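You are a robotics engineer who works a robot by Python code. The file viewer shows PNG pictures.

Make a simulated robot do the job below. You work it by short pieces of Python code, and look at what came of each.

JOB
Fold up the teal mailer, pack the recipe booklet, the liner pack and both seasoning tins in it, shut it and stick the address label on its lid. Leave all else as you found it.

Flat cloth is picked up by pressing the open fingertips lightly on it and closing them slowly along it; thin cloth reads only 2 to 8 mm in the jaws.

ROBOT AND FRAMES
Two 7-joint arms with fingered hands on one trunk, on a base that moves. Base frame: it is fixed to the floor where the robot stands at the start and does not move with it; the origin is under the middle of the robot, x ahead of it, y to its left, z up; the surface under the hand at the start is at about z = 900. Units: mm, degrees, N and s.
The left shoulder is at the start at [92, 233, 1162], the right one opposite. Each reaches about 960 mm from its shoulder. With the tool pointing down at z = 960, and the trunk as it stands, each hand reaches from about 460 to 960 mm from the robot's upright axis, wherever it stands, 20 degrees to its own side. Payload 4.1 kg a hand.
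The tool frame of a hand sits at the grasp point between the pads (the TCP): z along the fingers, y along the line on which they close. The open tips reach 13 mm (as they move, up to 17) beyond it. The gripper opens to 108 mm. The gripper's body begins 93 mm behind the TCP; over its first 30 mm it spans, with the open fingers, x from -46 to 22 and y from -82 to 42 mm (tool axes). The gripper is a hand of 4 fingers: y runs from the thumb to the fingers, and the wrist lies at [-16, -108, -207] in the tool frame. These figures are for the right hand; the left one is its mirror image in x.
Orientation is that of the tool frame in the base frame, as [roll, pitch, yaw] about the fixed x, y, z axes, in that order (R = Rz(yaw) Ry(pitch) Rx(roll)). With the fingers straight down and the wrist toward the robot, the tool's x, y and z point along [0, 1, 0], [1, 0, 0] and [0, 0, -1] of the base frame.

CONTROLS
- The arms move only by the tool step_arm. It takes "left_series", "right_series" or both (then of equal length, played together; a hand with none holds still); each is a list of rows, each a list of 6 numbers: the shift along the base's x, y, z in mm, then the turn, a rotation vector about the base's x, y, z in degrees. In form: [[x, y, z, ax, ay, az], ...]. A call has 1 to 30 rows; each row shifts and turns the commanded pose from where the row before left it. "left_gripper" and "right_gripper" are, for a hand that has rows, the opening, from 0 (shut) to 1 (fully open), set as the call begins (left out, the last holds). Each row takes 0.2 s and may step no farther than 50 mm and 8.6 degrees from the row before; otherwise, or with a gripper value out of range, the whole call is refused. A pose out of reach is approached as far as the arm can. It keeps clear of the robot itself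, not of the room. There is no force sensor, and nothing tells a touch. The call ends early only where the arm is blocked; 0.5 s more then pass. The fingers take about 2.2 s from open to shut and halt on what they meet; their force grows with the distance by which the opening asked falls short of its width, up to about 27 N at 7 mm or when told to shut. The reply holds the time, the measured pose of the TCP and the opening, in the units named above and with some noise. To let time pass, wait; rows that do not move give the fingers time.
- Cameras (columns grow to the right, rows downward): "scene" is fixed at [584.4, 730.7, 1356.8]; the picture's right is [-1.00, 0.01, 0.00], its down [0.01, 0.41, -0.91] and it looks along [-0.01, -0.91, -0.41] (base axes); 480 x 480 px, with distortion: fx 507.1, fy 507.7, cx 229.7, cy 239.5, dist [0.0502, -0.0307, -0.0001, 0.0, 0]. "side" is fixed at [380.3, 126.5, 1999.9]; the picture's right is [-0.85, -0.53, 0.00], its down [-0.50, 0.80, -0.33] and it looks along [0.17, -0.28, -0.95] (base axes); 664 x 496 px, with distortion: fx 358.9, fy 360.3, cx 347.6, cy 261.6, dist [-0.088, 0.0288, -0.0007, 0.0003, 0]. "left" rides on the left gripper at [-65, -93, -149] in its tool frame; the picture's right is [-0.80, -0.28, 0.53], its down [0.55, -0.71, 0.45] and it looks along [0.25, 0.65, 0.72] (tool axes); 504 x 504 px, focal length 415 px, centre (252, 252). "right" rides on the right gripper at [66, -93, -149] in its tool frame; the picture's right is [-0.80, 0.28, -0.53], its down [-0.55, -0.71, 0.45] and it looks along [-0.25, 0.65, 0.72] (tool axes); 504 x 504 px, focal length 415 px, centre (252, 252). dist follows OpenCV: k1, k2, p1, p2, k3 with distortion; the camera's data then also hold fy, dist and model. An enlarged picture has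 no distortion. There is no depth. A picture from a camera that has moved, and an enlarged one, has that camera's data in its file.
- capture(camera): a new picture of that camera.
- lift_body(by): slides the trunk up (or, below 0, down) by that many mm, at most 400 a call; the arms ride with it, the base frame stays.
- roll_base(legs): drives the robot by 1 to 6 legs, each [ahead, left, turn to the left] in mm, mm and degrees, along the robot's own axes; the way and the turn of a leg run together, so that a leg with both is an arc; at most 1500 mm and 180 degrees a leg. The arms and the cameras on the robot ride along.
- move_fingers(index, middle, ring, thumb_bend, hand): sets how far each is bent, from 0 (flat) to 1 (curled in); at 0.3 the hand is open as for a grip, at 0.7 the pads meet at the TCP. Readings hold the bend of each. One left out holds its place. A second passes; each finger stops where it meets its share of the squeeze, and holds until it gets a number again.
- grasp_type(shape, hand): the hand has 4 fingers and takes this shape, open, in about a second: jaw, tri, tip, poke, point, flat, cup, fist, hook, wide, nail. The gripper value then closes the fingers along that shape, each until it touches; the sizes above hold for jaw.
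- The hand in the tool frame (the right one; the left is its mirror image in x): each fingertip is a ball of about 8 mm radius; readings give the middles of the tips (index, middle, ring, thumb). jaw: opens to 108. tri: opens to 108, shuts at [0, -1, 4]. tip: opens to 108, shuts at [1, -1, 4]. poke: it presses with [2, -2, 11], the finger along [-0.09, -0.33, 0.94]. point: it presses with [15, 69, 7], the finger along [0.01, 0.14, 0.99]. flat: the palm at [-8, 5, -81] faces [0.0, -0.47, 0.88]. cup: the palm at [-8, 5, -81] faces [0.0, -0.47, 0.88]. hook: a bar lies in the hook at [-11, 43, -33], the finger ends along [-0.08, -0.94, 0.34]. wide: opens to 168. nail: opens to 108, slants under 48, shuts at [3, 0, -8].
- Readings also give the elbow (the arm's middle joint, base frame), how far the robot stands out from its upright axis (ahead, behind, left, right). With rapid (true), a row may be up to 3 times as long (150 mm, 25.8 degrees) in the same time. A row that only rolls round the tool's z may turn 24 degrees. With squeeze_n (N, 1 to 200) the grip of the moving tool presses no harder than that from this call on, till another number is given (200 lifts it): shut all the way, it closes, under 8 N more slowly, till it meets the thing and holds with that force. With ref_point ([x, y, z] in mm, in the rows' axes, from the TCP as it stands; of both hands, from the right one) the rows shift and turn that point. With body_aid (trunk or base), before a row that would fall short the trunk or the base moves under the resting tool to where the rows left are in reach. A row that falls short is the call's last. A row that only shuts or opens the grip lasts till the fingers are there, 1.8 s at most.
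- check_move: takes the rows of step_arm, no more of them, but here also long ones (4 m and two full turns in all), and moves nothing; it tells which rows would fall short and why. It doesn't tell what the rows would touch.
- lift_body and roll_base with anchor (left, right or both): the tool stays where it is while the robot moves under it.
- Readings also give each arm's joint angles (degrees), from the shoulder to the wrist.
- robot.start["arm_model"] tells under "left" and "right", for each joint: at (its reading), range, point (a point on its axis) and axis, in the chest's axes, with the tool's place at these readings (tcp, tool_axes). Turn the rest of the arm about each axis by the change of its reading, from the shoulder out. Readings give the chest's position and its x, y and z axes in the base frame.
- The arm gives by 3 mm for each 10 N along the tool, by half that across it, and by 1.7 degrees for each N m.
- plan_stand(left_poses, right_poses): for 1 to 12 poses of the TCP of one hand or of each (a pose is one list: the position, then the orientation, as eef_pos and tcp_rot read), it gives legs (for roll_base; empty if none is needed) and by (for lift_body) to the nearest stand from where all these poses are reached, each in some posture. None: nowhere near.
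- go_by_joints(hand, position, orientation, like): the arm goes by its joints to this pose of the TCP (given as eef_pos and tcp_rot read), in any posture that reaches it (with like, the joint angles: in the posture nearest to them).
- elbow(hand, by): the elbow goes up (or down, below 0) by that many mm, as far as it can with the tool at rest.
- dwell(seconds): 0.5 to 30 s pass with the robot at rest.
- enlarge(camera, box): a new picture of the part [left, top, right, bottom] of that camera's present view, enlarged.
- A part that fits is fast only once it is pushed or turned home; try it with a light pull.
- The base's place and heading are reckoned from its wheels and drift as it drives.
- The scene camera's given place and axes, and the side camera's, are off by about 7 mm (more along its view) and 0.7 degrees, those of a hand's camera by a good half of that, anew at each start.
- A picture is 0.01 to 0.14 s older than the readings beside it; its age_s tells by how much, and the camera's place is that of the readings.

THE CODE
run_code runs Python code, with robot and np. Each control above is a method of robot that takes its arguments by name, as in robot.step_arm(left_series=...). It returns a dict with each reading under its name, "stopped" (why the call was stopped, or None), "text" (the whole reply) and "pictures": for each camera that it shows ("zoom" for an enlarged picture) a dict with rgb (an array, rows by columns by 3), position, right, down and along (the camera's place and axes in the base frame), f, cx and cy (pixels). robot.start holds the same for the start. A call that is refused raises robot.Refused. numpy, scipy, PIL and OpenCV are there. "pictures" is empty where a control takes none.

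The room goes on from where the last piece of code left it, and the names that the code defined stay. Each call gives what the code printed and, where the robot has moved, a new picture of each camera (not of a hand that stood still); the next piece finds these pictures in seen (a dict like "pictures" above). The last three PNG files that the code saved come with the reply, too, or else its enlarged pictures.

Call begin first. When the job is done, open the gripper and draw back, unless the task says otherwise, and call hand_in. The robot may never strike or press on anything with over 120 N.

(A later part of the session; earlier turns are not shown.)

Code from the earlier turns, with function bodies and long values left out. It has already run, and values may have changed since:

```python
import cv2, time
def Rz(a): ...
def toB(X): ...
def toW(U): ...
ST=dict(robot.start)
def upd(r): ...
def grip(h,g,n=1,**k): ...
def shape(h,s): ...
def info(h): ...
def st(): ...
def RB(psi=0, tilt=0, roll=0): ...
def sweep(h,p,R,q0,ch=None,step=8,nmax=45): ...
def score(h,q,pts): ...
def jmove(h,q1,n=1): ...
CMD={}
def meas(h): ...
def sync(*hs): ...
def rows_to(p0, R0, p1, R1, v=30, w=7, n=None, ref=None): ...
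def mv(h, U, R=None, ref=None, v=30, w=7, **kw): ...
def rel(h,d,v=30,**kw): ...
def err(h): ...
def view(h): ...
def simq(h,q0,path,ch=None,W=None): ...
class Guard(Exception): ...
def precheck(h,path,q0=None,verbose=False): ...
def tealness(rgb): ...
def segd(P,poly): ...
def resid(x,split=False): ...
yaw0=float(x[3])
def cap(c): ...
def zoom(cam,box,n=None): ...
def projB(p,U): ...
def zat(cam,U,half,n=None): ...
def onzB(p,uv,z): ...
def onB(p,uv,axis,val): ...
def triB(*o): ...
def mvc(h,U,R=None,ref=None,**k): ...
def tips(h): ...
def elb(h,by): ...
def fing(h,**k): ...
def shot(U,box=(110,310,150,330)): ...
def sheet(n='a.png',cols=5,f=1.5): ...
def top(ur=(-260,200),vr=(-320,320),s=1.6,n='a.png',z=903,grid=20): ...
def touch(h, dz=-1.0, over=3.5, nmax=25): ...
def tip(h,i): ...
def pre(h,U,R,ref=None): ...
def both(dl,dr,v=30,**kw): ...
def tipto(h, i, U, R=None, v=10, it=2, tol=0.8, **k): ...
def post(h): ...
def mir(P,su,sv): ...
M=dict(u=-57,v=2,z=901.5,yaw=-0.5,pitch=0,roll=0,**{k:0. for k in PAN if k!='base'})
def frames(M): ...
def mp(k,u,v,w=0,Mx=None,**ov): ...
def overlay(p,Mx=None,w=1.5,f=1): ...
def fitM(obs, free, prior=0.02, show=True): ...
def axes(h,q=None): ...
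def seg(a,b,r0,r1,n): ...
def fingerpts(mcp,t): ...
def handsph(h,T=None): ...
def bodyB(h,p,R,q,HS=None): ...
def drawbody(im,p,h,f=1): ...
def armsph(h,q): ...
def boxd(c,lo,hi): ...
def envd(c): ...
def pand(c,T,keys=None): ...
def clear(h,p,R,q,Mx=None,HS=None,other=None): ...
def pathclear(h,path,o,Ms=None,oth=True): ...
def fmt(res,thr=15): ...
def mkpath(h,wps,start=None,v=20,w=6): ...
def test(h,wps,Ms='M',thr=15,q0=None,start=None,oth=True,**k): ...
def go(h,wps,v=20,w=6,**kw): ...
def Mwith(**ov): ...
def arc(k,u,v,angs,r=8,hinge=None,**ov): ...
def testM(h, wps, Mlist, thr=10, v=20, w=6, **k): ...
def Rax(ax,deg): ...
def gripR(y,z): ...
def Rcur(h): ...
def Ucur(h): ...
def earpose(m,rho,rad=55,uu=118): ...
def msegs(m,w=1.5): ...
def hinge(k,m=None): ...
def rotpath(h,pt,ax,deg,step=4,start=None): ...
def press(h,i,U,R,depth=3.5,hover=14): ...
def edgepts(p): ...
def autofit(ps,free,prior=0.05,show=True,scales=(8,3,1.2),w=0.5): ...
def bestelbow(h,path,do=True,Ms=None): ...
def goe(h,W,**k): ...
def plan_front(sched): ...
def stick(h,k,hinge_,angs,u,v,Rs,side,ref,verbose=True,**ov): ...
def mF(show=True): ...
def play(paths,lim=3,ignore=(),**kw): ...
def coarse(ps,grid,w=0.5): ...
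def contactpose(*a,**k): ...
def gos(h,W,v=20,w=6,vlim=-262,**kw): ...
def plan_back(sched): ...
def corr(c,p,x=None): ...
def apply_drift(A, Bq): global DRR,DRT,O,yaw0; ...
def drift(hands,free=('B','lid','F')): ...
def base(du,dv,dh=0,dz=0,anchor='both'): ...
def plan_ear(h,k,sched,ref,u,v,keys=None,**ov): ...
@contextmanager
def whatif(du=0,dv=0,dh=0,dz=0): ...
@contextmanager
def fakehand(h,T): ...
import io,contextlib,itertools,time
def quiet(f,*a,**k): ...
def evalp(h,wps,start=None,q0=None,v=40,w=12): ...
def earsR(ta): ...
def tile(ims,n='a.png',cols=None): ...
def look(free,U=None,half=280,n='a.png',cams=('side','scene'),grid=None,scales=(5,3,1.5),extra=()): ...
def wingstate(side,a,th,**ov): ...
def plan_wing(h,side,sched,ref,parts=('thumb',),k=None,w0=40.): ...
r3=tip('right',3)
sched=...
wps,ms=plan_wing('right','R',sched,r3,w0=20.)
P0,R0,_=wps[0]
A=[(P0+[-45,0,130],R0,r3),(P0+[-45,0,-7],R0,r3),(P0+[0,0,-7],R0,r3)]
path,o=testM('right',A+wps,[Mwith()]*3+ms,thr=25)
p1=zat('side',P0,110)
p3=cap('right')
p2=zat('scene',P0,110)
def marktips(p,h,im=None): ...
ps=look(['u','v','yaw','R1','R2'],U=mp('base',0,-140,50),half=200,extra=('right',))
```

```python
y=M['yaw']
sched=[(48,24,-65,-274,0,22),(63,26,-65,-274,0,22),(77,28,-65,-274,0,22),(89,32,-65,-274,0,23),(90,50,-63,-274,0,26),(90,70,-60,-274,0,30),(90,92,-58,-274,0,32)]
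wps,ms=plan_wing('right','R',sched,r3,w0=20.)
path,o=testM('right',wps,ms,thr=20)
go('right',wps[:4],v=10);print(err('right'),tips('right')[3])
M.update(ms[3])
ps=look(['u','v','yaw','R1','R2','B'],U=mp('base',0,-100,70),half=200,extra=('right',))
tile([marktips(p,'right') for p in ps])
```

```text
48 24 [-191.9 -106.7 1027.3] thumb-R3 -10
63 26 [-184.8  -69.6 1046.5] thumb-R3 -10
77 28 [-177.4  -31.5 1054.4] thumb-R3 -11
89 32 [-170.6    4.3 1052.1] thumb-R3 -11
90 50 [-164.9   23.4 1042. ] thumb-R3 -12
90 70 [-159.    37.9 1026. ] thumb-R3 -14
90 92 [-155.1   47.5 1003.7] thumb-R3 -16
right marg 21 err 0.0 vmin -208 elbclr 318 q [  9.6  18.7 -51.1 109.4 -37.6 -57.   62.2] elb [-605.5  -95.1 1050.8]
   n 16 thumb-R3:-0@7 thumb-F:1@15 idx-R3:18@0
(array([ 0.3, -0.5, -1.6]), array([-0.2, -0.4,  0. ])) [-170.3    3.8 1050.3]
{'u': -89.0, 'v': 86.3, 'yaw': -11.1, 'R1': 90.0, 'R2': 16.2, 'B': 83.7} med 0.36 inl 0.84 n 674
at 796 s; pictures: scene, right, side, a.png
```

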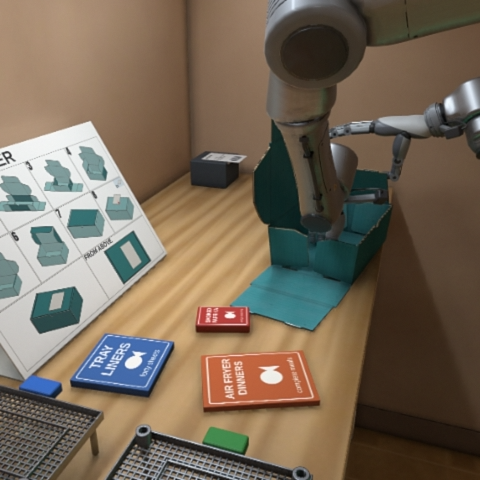

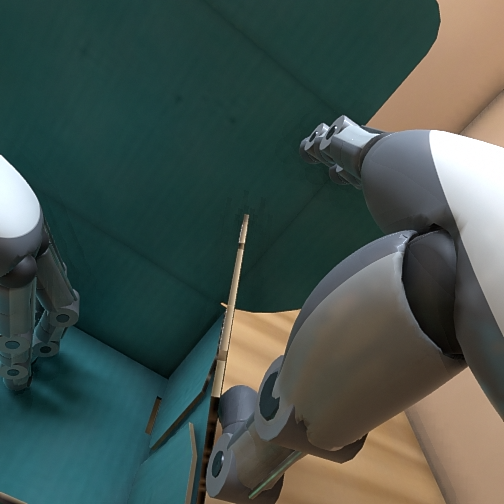

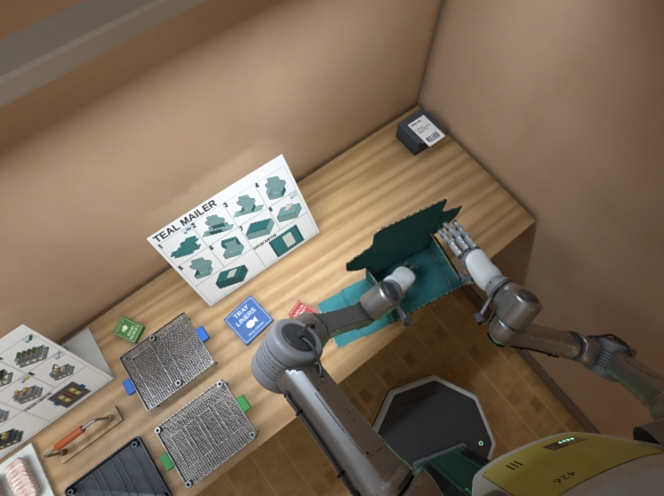

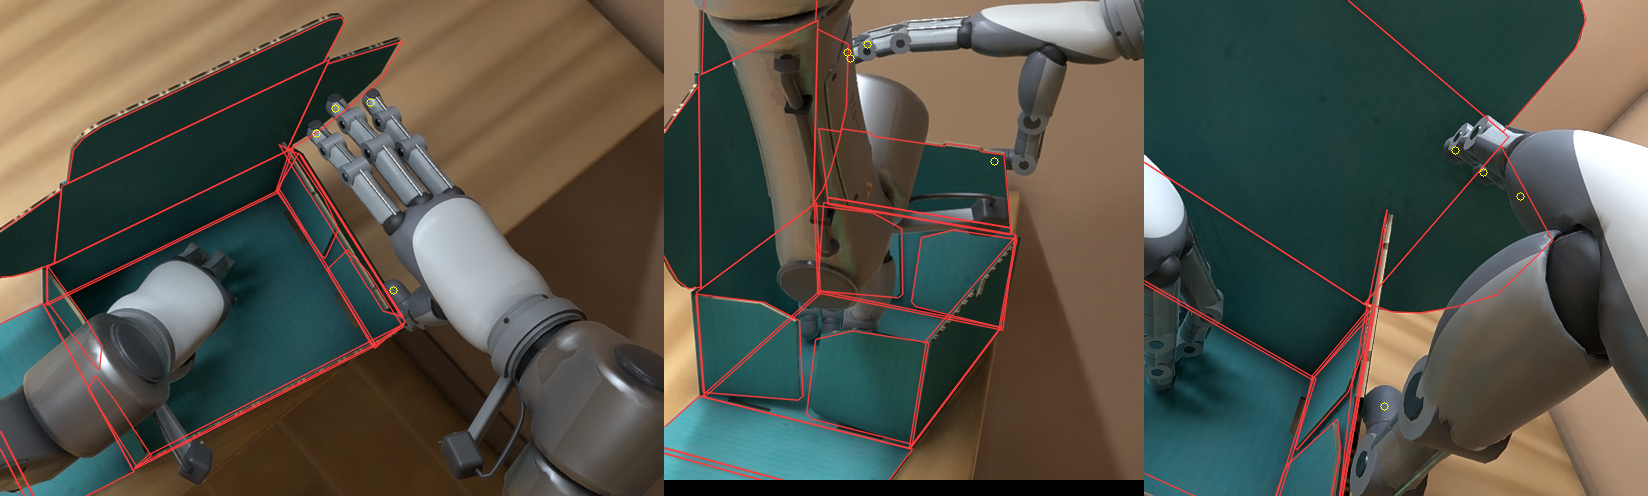

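```python
go('right',wps[4:],v=8);print(err('right'),tips('right')[3])
M.update({k:ms[-1][k] for k in('R1','R2','R3')})
ps=look(['u','v','yaw','R1','R2','R3','B'],U=mp('base',0,-80,70),half=170,extra=('right','left'))
tile([marktips(p,'right') for p in ps])
```

```text
(array([-0.9, -1.2, -2.7]), array([-0.2, -0.1,  0. ])) [-156.    46.3 1000.9]
{'u': -89.3, 'v': 86.5, 'yaw': -10.7, 'R1': 89.4, 'R2': 49.8, 'R3': 39.7, 'B': 84.0} med 0.43 inl 0.82 n 685
at 798 s; pictures: scene, right, side, a.png
```

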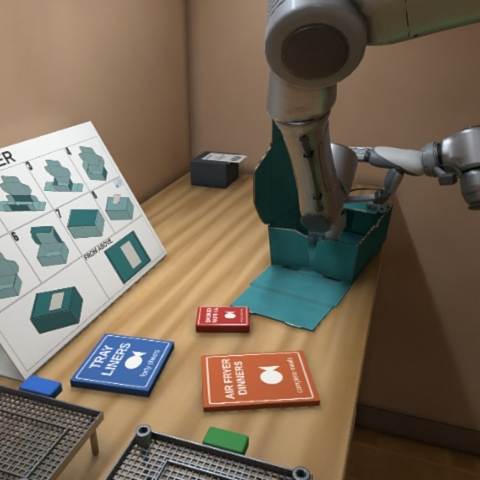

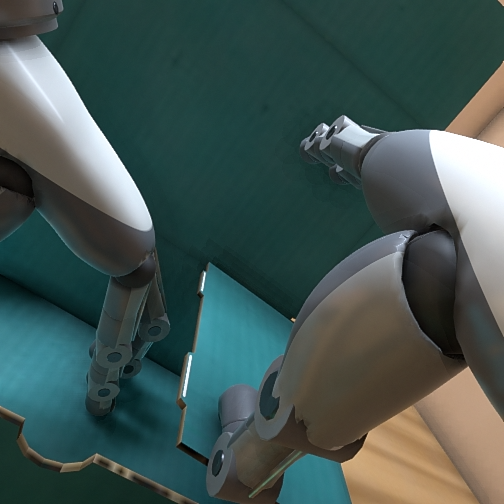

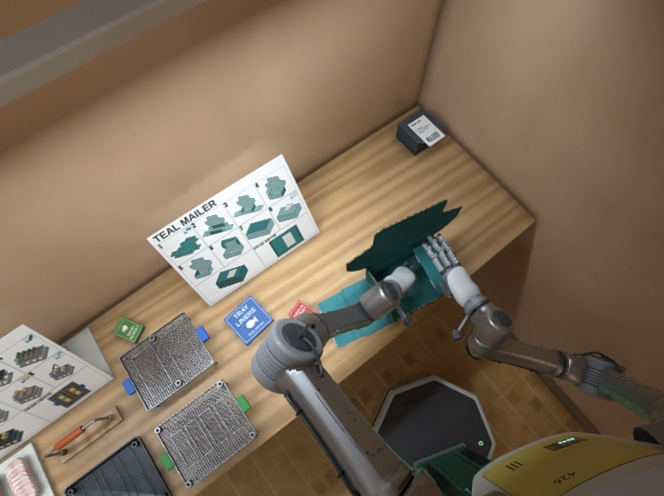

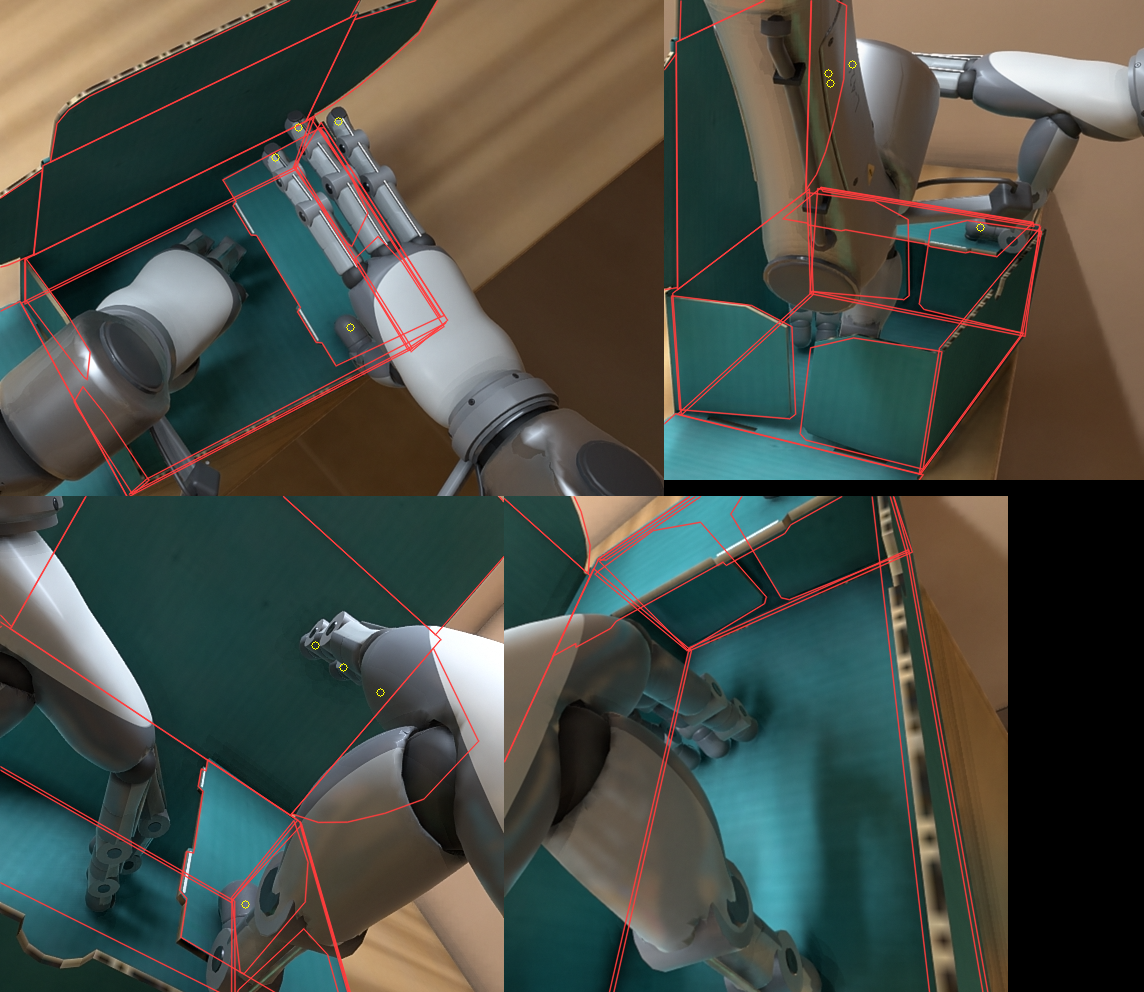

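```python
y=M['yaw']
sched=[(88,80,-59,-274,0,31),(78,70,-61,-274,0,29),(68,58,-63,-274,0,26),(58,46,-65,-274,0,24),(48,36,-65,-274,0,24)]
wb,mb=plan_wing('right','R',sched,r3,w0=20.)
go('right',wb,v=12);rel('right',Rz(y)@[-35,-10,10],v=15)
M.update(R1=58,R2=26,R3=18)
ps=look(['R1','R2','R3'],U=mp('base',0,-100,70),half=190,extra=('right',),grid={'R1':[-8,-4,0,4,8],'R2':[-10,-5,0,5,10]})
shape('right','jaw');grip('right',1.0);info('right');st()
```

```text
88 80 [-158.2   39.8 1018.7] thumb-R3 -15
78 70 [-165.4   12.4 1034.8] thumb-R3 -13
68 58 [-173.9  -21.8 1044.8] thumb-R3 -12
58 46 [-182.8  -58.3 1043.9] thumb-R3 -11
48 36 [-189.4  -93.3 1032.5] thumb-R3 -10
{'R1': 61.6, 'R2': 34.0, 'R3': 16.1} med 0.56 inl 0.86 n 992
right [201.3, -380.1, 1046.6] [155.7, 0.1, 59.0] w 104.9 jaw [0.3, 0.3, 0.3, 0.3] [[9.2, 62.0, 3.9], [-10.0, 62.0, 4.3], [-26.7, 62.0, -0.1], [-7.8, -60.9, 1.7]]
left B [-86.1 123.  912.6] [178.1, -0.1, -7.0] q [73.5, 39.0, -121.4, 91.3, -14.0, -12.4, 104.2] elbB [-105.5  489.8 1345.5]
right B [-192.7 -100.7 1046.6] [155.7, 0.1, 59.0] q [5.1, 39.9, -39.8, 127.4, -13.0, -59.1, 54.4] elbB [-680.5 -210.4 1107.5]
t 804.7 stopped None robot [-85.6, 128.8, -40.1] chest [-87.3, 124.8, 1411.4] out [645.0, 289.0, 465.0, 550.0]
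at 805 s; pictures: scene, right, side, a.png
```

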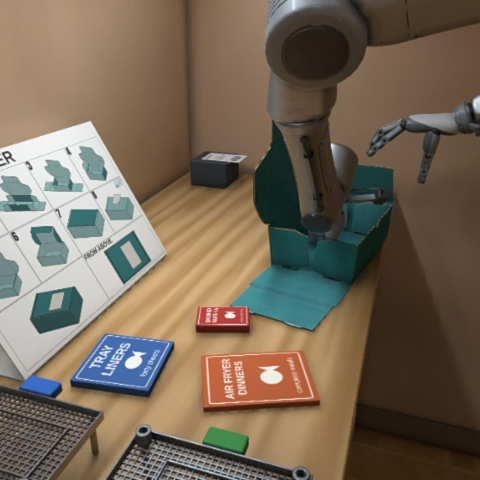

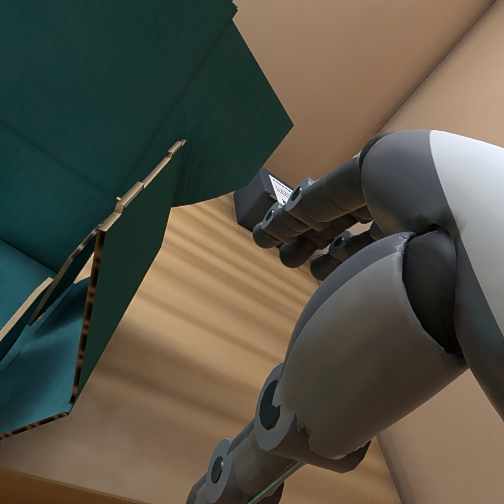

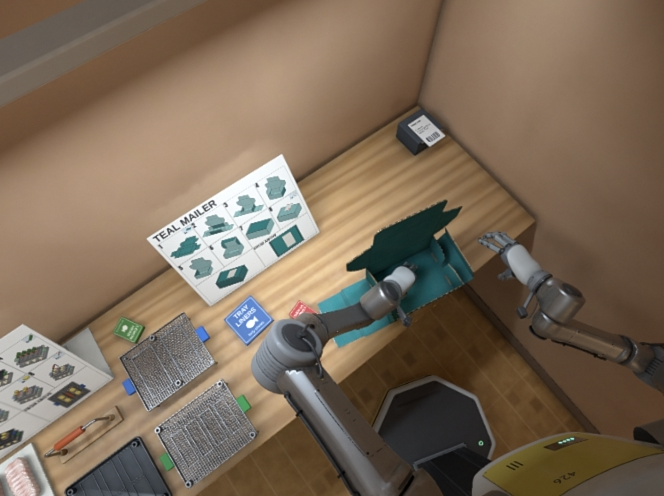

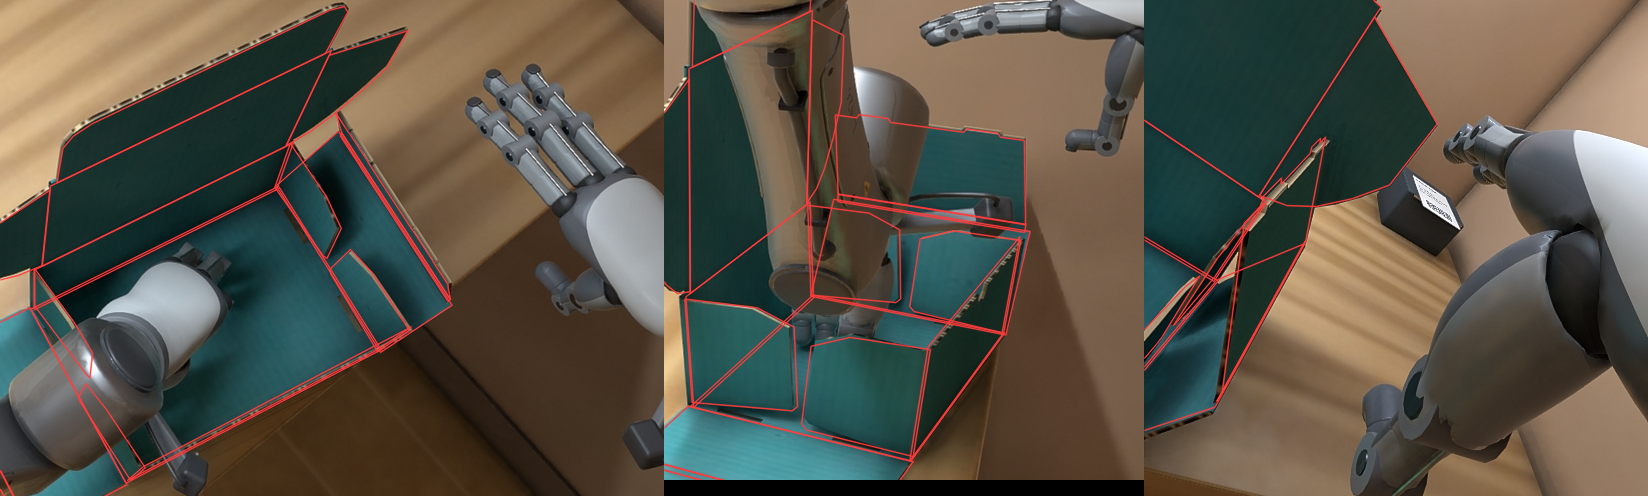

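```python
JO=np.array([[9,62,4],[-10,62,4],[-27,62,0],[-7.5,-61,2.]]);JS=np.array([[9,8,4],[-10,8,4],[-28,8,0],[1,-9,3.]])
def jawT(h,g):
    T=JS+(JO-JS)*g;return T*[1 if h=='right' else -1,1,1]
def jawpose(h,side,a,th,r,zt,u0=0,sq=0.,tilt=None,g=None,dpsi=0):
    # fingertips on the inner panel at radius r, thumb on the outer wall at height zt
    sg=1 if side=='L' else -1;m=wingstate(side,a,th)
    F=mp(side+'3',u0,sg*(210.5+r),-9.5+sq,Mx=m);psi=M['yaw']-sg*90+dpsi
    if tilt is None:
        Tt=mp(side+'1',u0,sg*(119.5+zt),-9.5,Mx=m);d=F-Tt;D=np.linalg.norm(d);tilt=np.degrees(np.arcsin(d[2]/D));g=np.clip((D-17)/106,0,1)
    R=RB(psi,tilt);T=jawT(h,g);ref=(T[0]+T[1])/2
    return (F-R@ref,R,None),g,m,tilt
def testG(h,L,thr=15,v=20,w=6,oth=True):
    start=CMD[h];q=ST[h+'_joint angles'];res={};mm=99;EE=0;vm=999
    for wp,g,m,*_ in L:
        with fakehand(h,jawT(h,g)):
            s=mkpath(h,[wp],start,v,w);start=s[-1];m_,E,vmin,ze,o=precheck(h,s,q);q=o[-1][0]
            r=pathclear(h,s[-1:],o[-1:],m,oth);r2=pathclear(h,s,o,None,oth)
            for k,x in r2.items():
                if x[0]<r.get(k,(99,))[0]: r[k]=x
            print('g %.2f'%g,[round(x) for x in _],'marg %.0f err %.0f vmin %.0f'%(m_,E,vmin),np.round(q),fmt(r,thr))
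S1=[jawpose('right','R',a,th,r,None,tilt=ta,g=1.0) for a,th,r,ta in[(50,44,55,28),(62,50,55,28),(77,56,55,28),(90,64,54,28),(90,78,53,28),(90,92,52,28)]]
S2=[jawpose('right','R',90,th,r,zt) for th,r,zt in[(92,52,55),(110,52,51),(130,52,45),(150,52,39),(165,52,35),(180,52,32)]]
P0,R0,_=S1[0][0]
A=[((mp('base',-70,-260,170),RB(y+45,25),None),1.0,Mwith()),((P0+Rz(y)@[0,-10,15],R0,None),1.0,Mwith())]
testG('right',A+S1+S2)
```

```text
g 1.00 [] marg 17 err 0 vmin -359 [ 37.  80. -74. 117.  34.   4.  30.] elbow-wallR:-17@0 upper-wallR:0@0
g 1.00 [] marg 25 err 0 vmin -360 [  69.   51. -122.   58.   16.   72.   42.] elbow-wallR:-18@0 upper-wallR:-1@0 wrist-wallR:10@0 fore-wallR:11@0
g 1.00 [28] marg 25 err 0 vmin -339 [  68.   49. -122.   57.   16.   71.   41.] idx-R3:0@0 mid-R3:0@0 ring-R3:3@0
g 1.00 [28] marg 26 err 0 vmin -323 [  70.   50. -121.   64.   16.   65.   42.] idx-R3:0@0 mid-R3:0@0 ring-R3:4@0
g 1.00 [28] marg 27 err 0 vmin -306 [  71.   48. -119.   69.   16.   59.   43.] idx-R3:0@0 mid-R3:1@0 ring-R3:4@0
g 1.00 [28] marg 28 err 0 vmin -285 [  70.   46. -118.   70.   17.   55.   42.] idx-R3:0@0 mid-R3:0@0 ring-R3:4@0
g 1.00 [28] marg 29 err 0 vmin -270 [  69.   44. -118.   69.   17.   55.   42.] idx-R3:1@0 mid-R3:1@0 ring-R3:4@0
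g 1.00 [28] marg 29 err 0 vmin -265 [  68.   43. -118.   67.   17.   55.   41.] mid-R3:0@0 idx-R3:0@0 ring-R3:4@0
g 0.58 [31] marg 30 err 0 vmin -262 [  67.   42. -116.   67.   19.   56.   40.] idx-R3:0@0 mid-R3:0@0 thumb-R1:1@0 thumb-BR:3@0 ring-R3:4@0 thumb-FR:6@0
g 0.53 [22] marg 27 err 0 vmin -255 [  71.   42. -120.   71.   16.   47.   44.] idx-R3:1@0 mid-R3:1@0 thumb-R1:1@0 thumb-BR:3@0 ring-R3:3@0 thumb-FR:6@0
g 0.44 [14] marg 23 err 0 vmin -246 [  75.   41. -124.   74.   13.   40.   48.] thumb-R1:0@0 idx-R3:1@0 mid-R3:1@0 ring-R3:3@0 thumb-BR:3@0 thumb-FR:5@0
g 0.32 [7] marg 19 err 0 vmin -234 [  79.   39. -128.   75.   11.   35.   52.] thumb-R1:0@0 mid-R3:1@0 idx-R3:1@0 ring-R3:2@0 thumb-BR:3@0 thumb-FR:4@0
g 0.21 [2] marg 16 err 0 vmin -219 [  81.   38. -131.   76.    9.   32.   54.] thumb-R1:0@0 idx-R3:1@0 mid-R3:1@0 ring-R3:1@0 thumb-BR:3@0 thumb-FR:4@0 thumb-R2:14@0
g 0.08 [-1] marg 13 err 0 vmin -212 [  83.   36. -134.   76.    9.   30.   56.] thumb-R1:-0@0 idx-R3:1@0 mid-R3:1@0 ring-R3:1@0 thumb-FR:3@0 thumb-BR:3@0 idx-FR:5@0 ring-BR:6@0 mid-BR:6@0 thumb-R3:7@0 idx-R1:7@0 mid-R1:7@0 ring-R1:8@0 idx-R2:10@0 mid-FR:11@0 mid-R2:12@0 idx-BR:13@0 thumb-R2:13@0
at 805 s; pictures: none, as the robot has not moved
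```

```python
for du,dv in((0,0),(10,50),(30,90)):
  with contextlib.redirect_stdout(io.StringIO()), whatif(du,dv,0,0):
    out=[]
    for wp in (S1[0][0],S2[-1][0]):
        U,Rb,_=wp
        S=sweep('right',toW(U),Rz(yaw0)@Rb,np.array([45,30,-35,70,80,-50,-70.]),step=15,nmax=12)
        out.append([(np.round(q),np.round(toB(pts[3]))) for q,pts in S])
  print(du,dv)
  for o_ in out:
    for q,e in o_[::2]: print('  ',q,e)
    print()
```

```text
0 0
   [  60.   50.  -78.   59.  158.  -71. -107.] [-433. -287. 1322.]
   [ 51.  49. -58.  62. 141. -74. -98.] [-458. -287. 1281.]
   [ 42.  44. -37.  65. 124. -81. -90.] [-475. -271. 1233.]
   [ 37.  36. -18.  66. 108. -91. -85.] [-478. -237. 1186.]
   [  35.   25.    1.   67.   91. -103.  -82.] [-463. -189. 1151.]

   [  39.  -18.   28.   76.    9. -112.  -97.] [-388.   69. 1133.]
   [  33.   -9.   11.   79.   27. -110.  -85.] [-417.   20. 1106.]
   [  30.    3.   -5.   82.   44. -103.  -73.] [-442.  -45. 1096.]
   [ 32.  15. -21.  84.  60. -92. -64.] [-456. -119. 1112.]
   [ 37.  28. -38.  86.  74. -78. -58.] [-454. -186. 1155.]
   [ 46.  37. -56.  87.  87. -64. -55.] [-436. -232. 1215.]
   [ 57.  42. -75.  87. 100. -50. -56.] [-408. -251. 1281.]
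   [ 69.  42. -93.  86. 116. -38. -62.] [-374. -246. 1341.]
   [  78.   39. -107.   83.  135.  -31.  -74.] [-343. -223. 1385.]
   [  85.   35. -118.   79.  157.  -29.  -89.] [-318. -194. 1412.]

10 50
   [  61.   50.  -79.   48.  160.  -80. -112.] [-417. -233. 1322.]
   [  52.   49.  -58.   52.  143.  -82. -103.] [-441. -236. 1287.]
   [ 45.  45. -37.  55. 126. -88. -96.] [-457. -224. 1246.]
   [ 39.  38. -17.  57. 109. -96. -91.] [-459. -197. 1205.]
   [  38.   28.    2.   58.   91. -107.  -88.] [-444. -158. 1174.]

   [  84.   39. -119.   76.  161.  -34.  -96.] [-323. -165. 1413.]
   [  77.   43. -107.   81.  139.  -35.  -81.] [-351. -193. 1385.]
   [ 68.  46. -92.  84. 120. -42. -70.] [-384. -214. 1343.]
   [ 56.  45. -73.  85. 104. -52. -63.] [-416. -219. 1286.]
   [ 45.  40. -54.  85.  91. -65. -61.] [-443. -200. 1223.]
   [ 36.  31. -35.  84.  77. -80. -63.] [-457. -157. 1163.]
   [ 31.  19. -18.  83.  63. -94. -68.] [-455.  -93. 1119.]
   [  31.    7.   -2.   81.   47. -105.  -77.] [-436.  -23. 1101.]
   [  34.   -4.   14.   78.   29. -112.  -88.] [-407.   40. 1108.]

30 90
   [  60.   50.  -79.   41.  160.  -87. -115.] [-400. -194. 1319.]
   [  53.   49.  -58.   45.  143.  -88. -107.] [-423. -198. 1291.]
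   [  45.   46.  -36.   48.  126.  -93. -100.] [-438. -189. 1255.]
   [  41.   40.  -16.   51.  109. -100.  -95.] [-439. -167. 1218.]
   [  39.   31.    4.   51.   90. -110.  -93.] [-425. -134. 1190.]

   [  31.    4.    8.   80.   41. -111.  -84.] [-414.   26. 1099.]
   [  29.   17.   -8.   83.   58. -101.  -74.] [-443.  -40. 1108.]
   [ 32.  29. -25.  84.  73. -88. -68.] [-457. -108. 1143.]
   [ 38.  40. -43.  85.  87. -74. -65.] [-453. -160. 1198.]
   [ 48.  47. -62.  86. 100. -60. -66.] [-434. -190. 1261.]
   [ 60.  50. -81.  85. 114. -48. -71.] [-404. -197. 1320.]
   [ 71.  49. -99.  83. 131. -40. -80.] [-370. -185. 1369.]
   [  80.   45. -113.   79.  151.  -36.  -93.] [-337. -162. 1403.]
at 805 s; pictures: none, as the robot has not moved
```

```python
elb('right',-50);st()
T1=[(mp('base',-50,-215,205),RB(y+35,5),None),(mp('base',-10,-225,195),RB(y+90,0),None),(P0+Rz(y)@[0,-8,25],R0,None)]
path,o=test('right',T1,thr=25)
for i,(q,e,b) in enumerate(o):
    if i%3==0: print(i,np.round(q),round(e,1),np.round(b[3]),np.round(b[5]))
```

```text
left B [-86.1 122.9 912.5] [178.3, 0.2, -7.3] q [73.5, 38.9, -121.5, 91.2, -13.8, -12.3, 104.2] elbB [-102.8  487.7 1346.4]
right B [-192.6 -100.7 1046.6] [155.9, 0.1, 59.1] q [-0.1, 27.5, -29.8, 127.8, -9.1, -59.5, 36.8] elbB [-686.3 -139.  1065.3]
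t 805.7 stopped None robot [-85.6, 128.8, -40.1] chest [-87.1, 125.0, 1411.7] out [645.0, 289.0, 465.0, 481.0]
right marg 14 err 0.0 vmin -347 elbclr 222 q [ 39.9  43.  -28.4  68.1 118.5 -85.4 -85. ] elb [-483.4 -268.1 1222.5]
   n 22 wrist-wallR:17@21 elbow-wallR:24@10
0 [  3.  33. -30. 129.   0. -61.  34.] 0.0 [-673. -173. 1084.] [-367. -100. 1208.]
3 [ 13.  46. -30. 130.  27. -63.  27.] 0.0 [-637. -256. 1150.] [-333. -145. 1258.]
6 [ 25.  55. -32. 127.  53. -64.  15.] 0.0 [-596. -305. 1221.] [-286. -182. 1303.]
9 [ 32.  57. -34. 120.  72. -62.  -7.] 0.0 [-572. -317. 1251.] [-249. -210. 1304.]
12 [ 38.  56. -36. 111.  87. -67. -29.] 0.0 [-538. -316. 1268.] [-206. -230. 1304.]
15 [ 45.  53. -38. 101.  97. -76. -49.] 0.0 [-497. -305. 1278.] [-161. -241. 1304.]
18 [ 42.  49. -35.  88. 107. -79. -67.] 0.0 [-494. -293. 1256.] [-150. -288. 1251.]
21 [ 40.  43. -28.  68. 119. -85. -85.] 0.0 [-483. -268. 1222.] [-155. -347. 1160.]
at 806 s; pictures: scene, side
```

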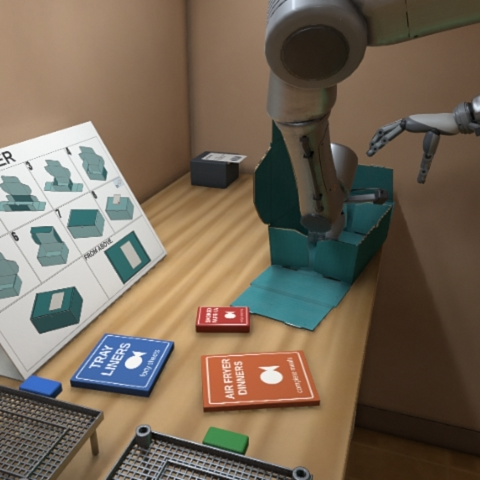

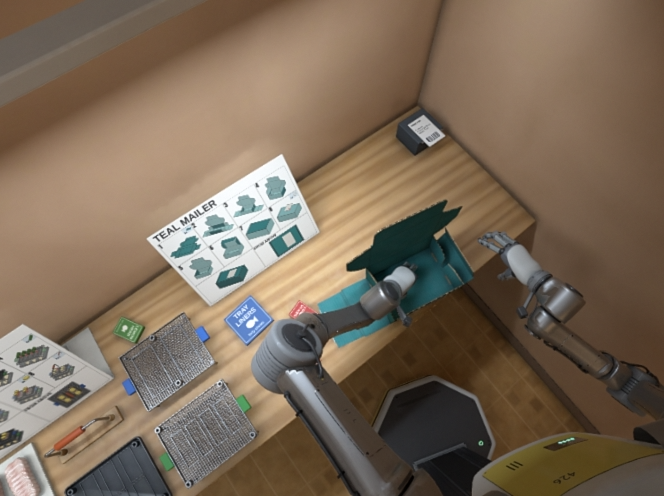

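```python
S1=[jawpose('right','R',a,th,r,None,tilt=ta,g=1.0) for a,th,r,ta in[(53,46,55,12),(62,50,55,14),(77,56,55,20),(90,64,54,26),(90,78,53,29),(90,92,52,31)]]
P0,R0,_=S1[0][0]
T1=[(mp('base',-50,-215,205),RB(y+35,5),None),(mp('base',-10,-225,195),RB(y+90,0),None),(P0+Rz(y)@[0,-4,20],R0,None)]
gos('right',T1,v=20,vlim=-280);st();sync('right')
testG('right',S1+S2)
```

```text
elbow -272.99070026312097 [-623.6 -234.9 1129.8]
elbow -280.856176009396 [-575.2 -238.2 1140.6]
left B [-86.1 122.8 912.6] [178.3, 0.1, -7.3] q [73.5, 39.1, -121.4, 91.6, -14.1, -12.6, 104.2] elbB [-103.8  487.8 1345.8]
right B [-135.8 -148.4 1041.9] [168.0, 0.4, 149.1] q [35.6, 38.6, -18.7, 86.0, 94.7, -90.7, -67.7] elbB [-493.  -250.2 1193. ]
t 812.7 stopped None robot [-85.6, 128.8, -40.1] chest [-85.9, 123.6, 1411.6] out [708.0, 289.0, 465.0, 527.0]
g 1.00 [12] marg 25 err 0 vmin -295 [ 36.  37. -20.  83.  93. -90. -70.] mid-R3:1@0 idx-R3:1@0 ring-R3:2@0
g 1.00 [14] marg 26 err 0 vmin -283 [ 35.  35. -20.  84.  94. -89. -68.] idx-R3:0@0 mid-R3:0@0 ring-R3:3@0
g 1.00 [20] marg 27 err 0 vmin -265 [ 34.  32. -19.  84.  96. -86. -69.] idx-R3:1@0 mid-R3:1@0 ring-R3:4@0
g 1.00 [26] marg 29 err 0 vmin -241 [ 33.  28. -19.  81.  97. -84. -72.] idx-R3:0@0 mid-R3:0@0 ring-R3:4@0
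g 1.00 [29] marg 31 err 0 vmin -227 [ 32.  26. -18.  77.  99. -84. -76.] idx-R3:1@0 mid-R3:1@0 ring-R3:4@0
g 1.00 [31] marg 31 err 0 vmin -227 [ 32.  25. -18.  73. 100. -84. -80.] idx-R3:0@0 mid-R3:0@0 ring-R3:4@0
g 0.58 [31] marg 31 err 0 vmin -218 [ 32.  24. -18.  76.  99. -83. -77.] mid-R3:0@0 idx-R3:0@0 thumb-R1:1@0 thumb-BR:3@0 ring-R3:4@0 thumb-FR:6@0
g 0.53 [22] marg 33 err 0 vmin -198 [ 33.  25. -23.  81.  92. -81. -71.] mid-R3:0@0 idx-R3:1@0 thumb-R1:1@0 thumb-BR:3@0 ring-R3:3@0 thumb-FR:6@0
g 0.44 [14] marg 35 err 0 vmin -177 [ 34.  26. -28.  84.  84. -80. -66.] thumb-R1:0@0 idx-R3:0@0 mid-R3:0@0 ring-R3:3@0 thumb-BR:3@0 thumb-FR:5@0
g 0.32 [7] marg 35 err 0 vmin -178 [ 35.  26. -32.  85.  79. -80. -62.] thumb-R1:0@0 mid-R3:0@0 idx-R3:0@0 ring-R3:2@0 thumb-BR:3@0 thumb-FR:4@0
g 0.21 [2] marg 35 err 0 vmin -178 [ 35.  26. -34.  86.  75. -80. -60.] thumb-R1:0@0 mid-R3:0@0 idx-R3:1@0 ring-R3:1@0 thumb-BR:3@0 thumb-FR:4@0 thumb-R2:14@0
g 0.08 [-1] marg 35 err 0 vmin -179 [ 36.  26. -36.  86.  72. -80. -58.] thumb-R1:-0@0 idx-R3:1@0 mid-R3:1@0 ring-R3:1@0 thumb-FR:3@0 thumb-BR:3@0 idx-FR:5@0 ring-BR:6@0 mid-BR:6@0 thumb-R3:7@0 idx-R1:7@0 mid-R1:7@0 ring-R1:8@0 idx-R2:10@0 mid-FR:11@0 mid-R2:12@0 idx-BR:13@0 thumb-R2:13@0
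at 813 s; pictures: scene, right, side
```

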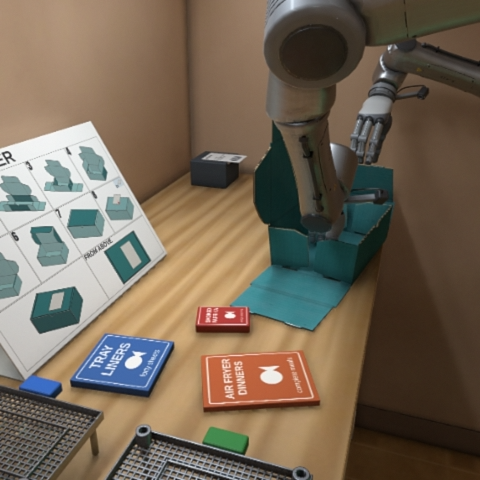

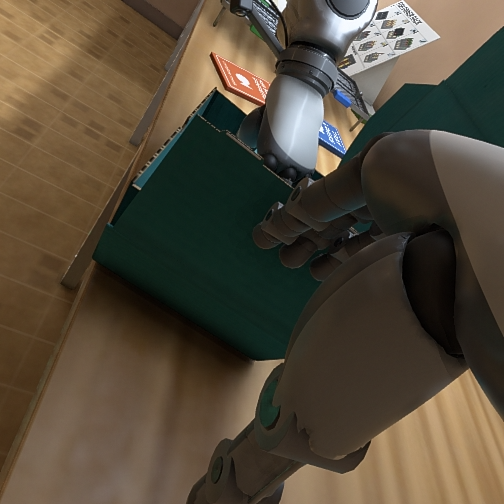

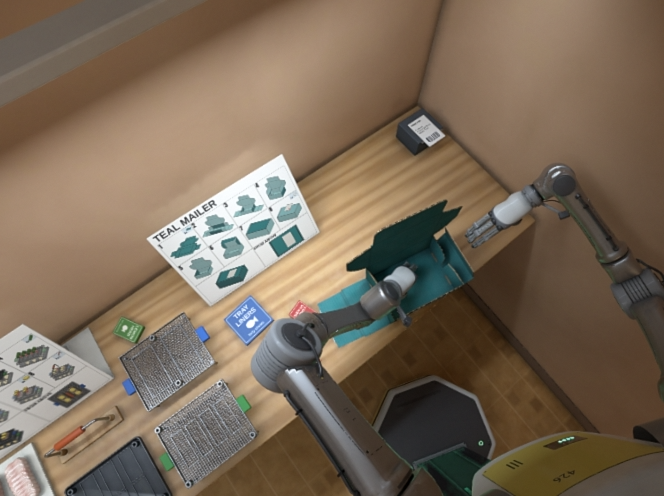

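```python
go('right',[s[0] for s in S1],v=10);print(err('right'));info('right')
M.update({k:S1[-1][2][k] for k in('R1','R2','R3')})
ps=look(['u','v','yaw','R1','R2','R3','B'],U=mp('base',0,-80,70),half=170,extra=('right','left'))
tile([marktips(p,'right') for p in ps])
```

```text
(array([ 2.5,  1.3, -0.4]), array([0.5, 0.3, 0.2]))
right [305.4, -340.3, 968.6] [148.6, -0.4, 149.0] w 104.9 jaw [0.3, 0.3, 0.3, 0.31] [[9.2, 62.0, 3.9], [-10.0, 62.0, 4.3], [-26.7, 62.0, -0.1], [-7.8, -60.9, 1.7]]
{'u': -90.9, 'v': 81.3, 'yaw': -11.1, 'R1': 92.5, 'R2': 51.6, 'R3': 36.4, 'B': 84.0} med 0.34 inl 0.71 n 965
at 818 s; pictures: scene, right, side, a.png
```

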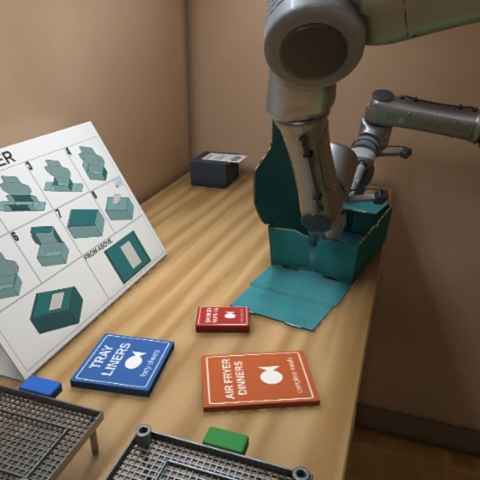

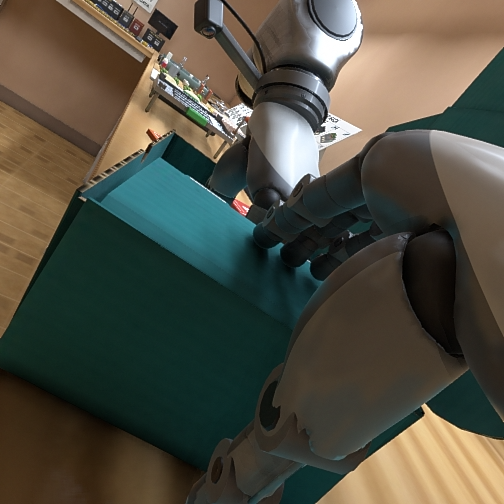

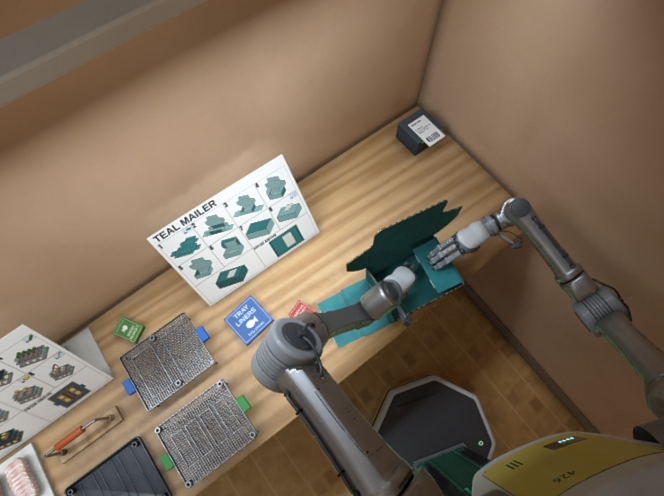

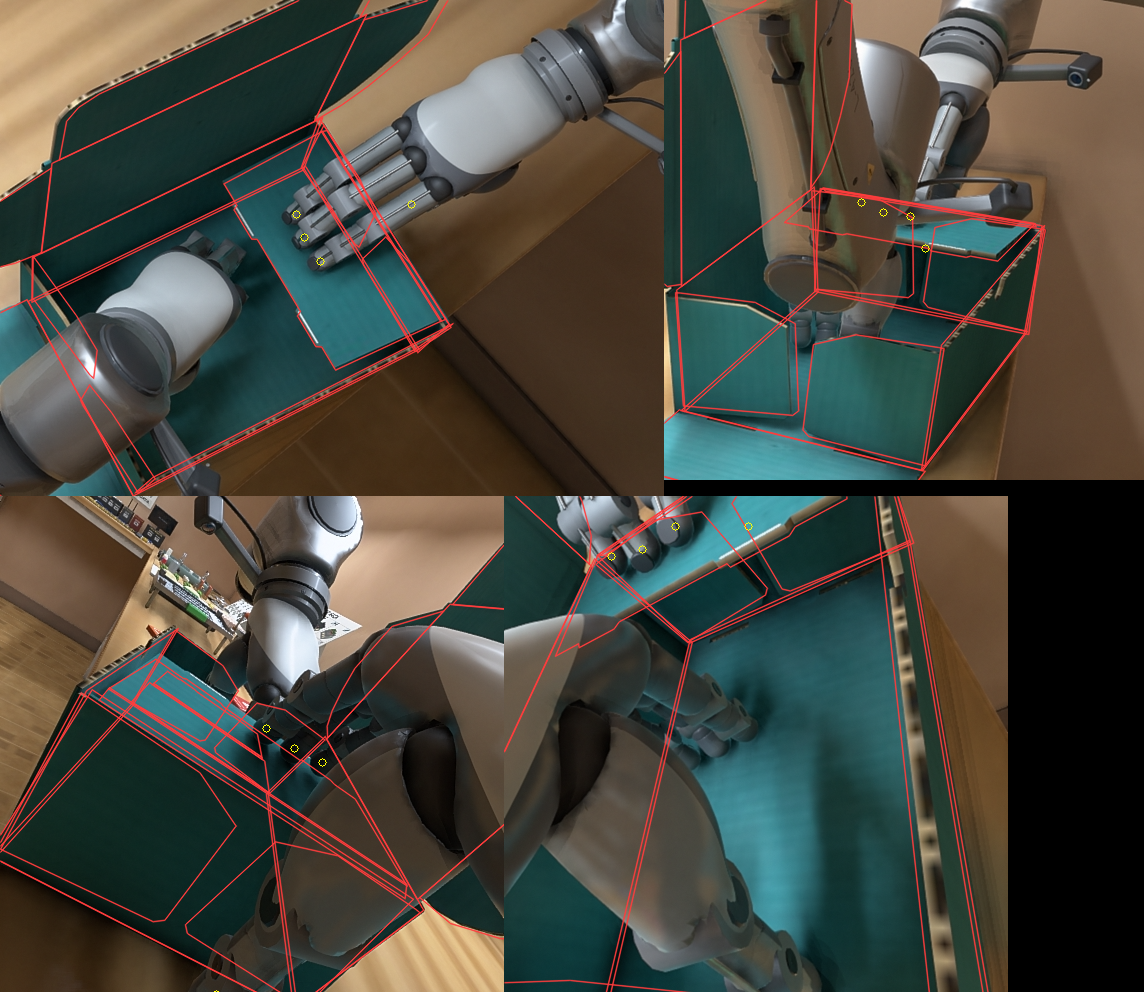

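```python
M.update(u=-89.1,v=86.2,yaw=-10.8,R1=90,R2=51,R3=40);y=M['yaw']
def runG(h,L,v=10,verbose=True):
    for wp,g,m,ta in L:
        ok=go(h,[wp],v=v,**{h+'_gripper':float(g)})
        if verbose: print('g %.2f'%g,'w',ST[h+'_grip_width'],np.round(err(h)[0],1),np.round(ST[h+'_fingertips'],0)[:,1:].ravel())
        if ST['stopped']: break
S2=[jawpose('right','R',90,92,52,None,tilt=31,g=0.78)]+[jawpose('right','R',90,th,52,zt) for th,zt in[(92,55),(101,53),(110,51),(120,48),(130,45),(140,42),(150,39)]]
runG('right',S2)
M.update({k:S2[-1][2][k] for k in('R1','R2','R3')})
ps=look([],U=mp('base',0,-80,50),half=150,extra=('right','left'))
tile([marktips(p,'right') for p in ps])
```

```text
g 0.78 w 91.1 [ 3.2  1.7 -1. ] [ 52.   5.  53.   4.  51.  -0. -48.   5.]
g 0.58 w 63.9 [3.9 1.2 0.8] [ 40.   5.  39.   5.  39.   0. -39.   3.]
g 0.56 w 60.1 [1.6 1.1 1.5] [ 38.   4.  39.   4.  36.  -0. -36.   3.]
g 0.53 w 58.4 [1.7 1.3 0.7] [ 38.   4.  39.   4.  36.  -0. -35.   3.]
g 0.49 w 56.2 [-0.5  1.3  2.9] [ 37.   5.  38.   4.  36.  -0. -32.   3.]
g 0.44 w 51.7 [0.9 1.3 0.4] [ 35.   5.  35.   4.  34.  -0. -31.   2.]
g 0.39 w 46.2 [1.7 2.5 0.3] [ 32.   5.  31.   4.  29.   0. -29.   3.]
g 0.32 w 40.3 [ 1.2 -1.3  1.7] [ 27.   3.  28.   3.  26.  -0. -23.   2.]
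at 826 s; pictures: scene, right, side, a.png
```

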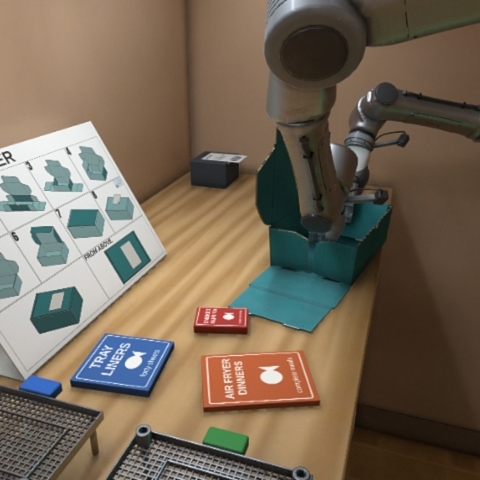

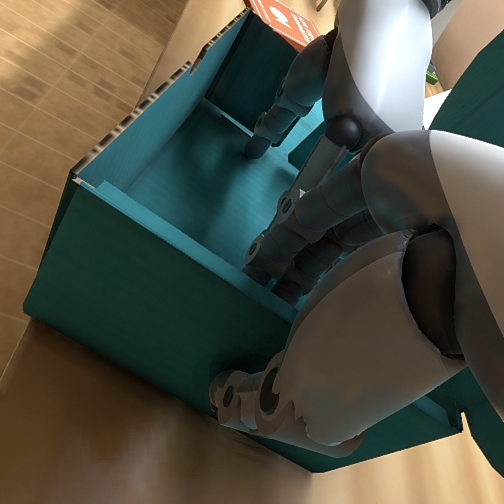

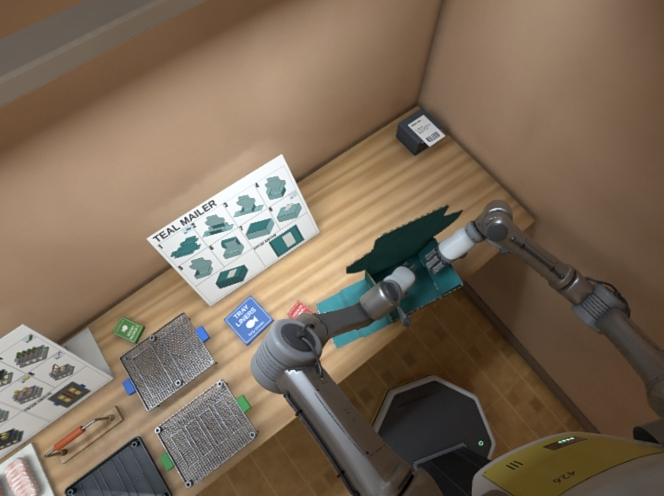

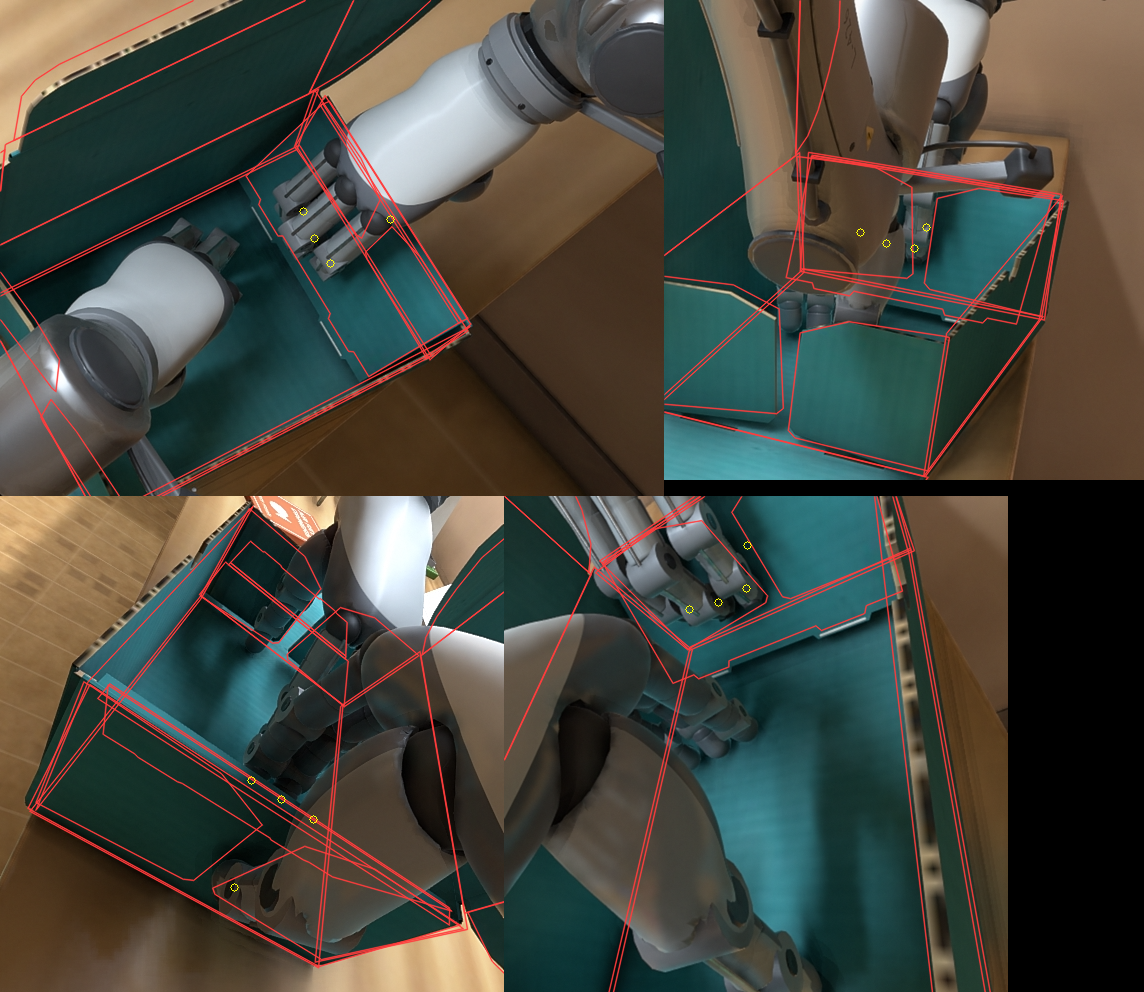

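```python
ps=look(['u','v','yaw','B','R3'],grid={'B':[0,2,4]},scales=(3,2,1.2));y=M['yaw']
S2=[jawpose('right','R',90,th,52,zt) for th,zt in[(158,37),(166,35),(173,33),(180,32)]]
runG('right',S2,v=6)
M.update(R2=90,R3=90)
ps=look([],U=mp('base',0,-80,50),half=150,extra=('right','left'))
pz=zat('left',mp('base',0,-110,5),80)
tile([overlay(p) for p in ps[:3]]+[pz['rgb']])
```

```text
{'u': -88.5, 'v': 89.5, 'yaw': -11.4, 'B': 86.4, 'R3': 76.3} med 1.02 inl 0.75 n 819
g 0.26 w 29.1 [ 1.4  0.  -0.4] [ 20.   4.  20.   3.  20.   0. -15.   1.]
g 0.20 w 25.0 [2.1 2.9 2.7] [ 20.   3.  20.   3.  19.  -0. -15.   2.]
g 0.14 w 22.6 [1.4 4.4 5.8] [ 20.   3.  20.   3.  19.  -0. -13.   2.]
g 0.08 w 22.3 [2.  7.2 7.4] [ 20.   3.  20.   3.  19.  -0. -13.   2.]
at 831 s; pictures: scene, right, side, a.png
```

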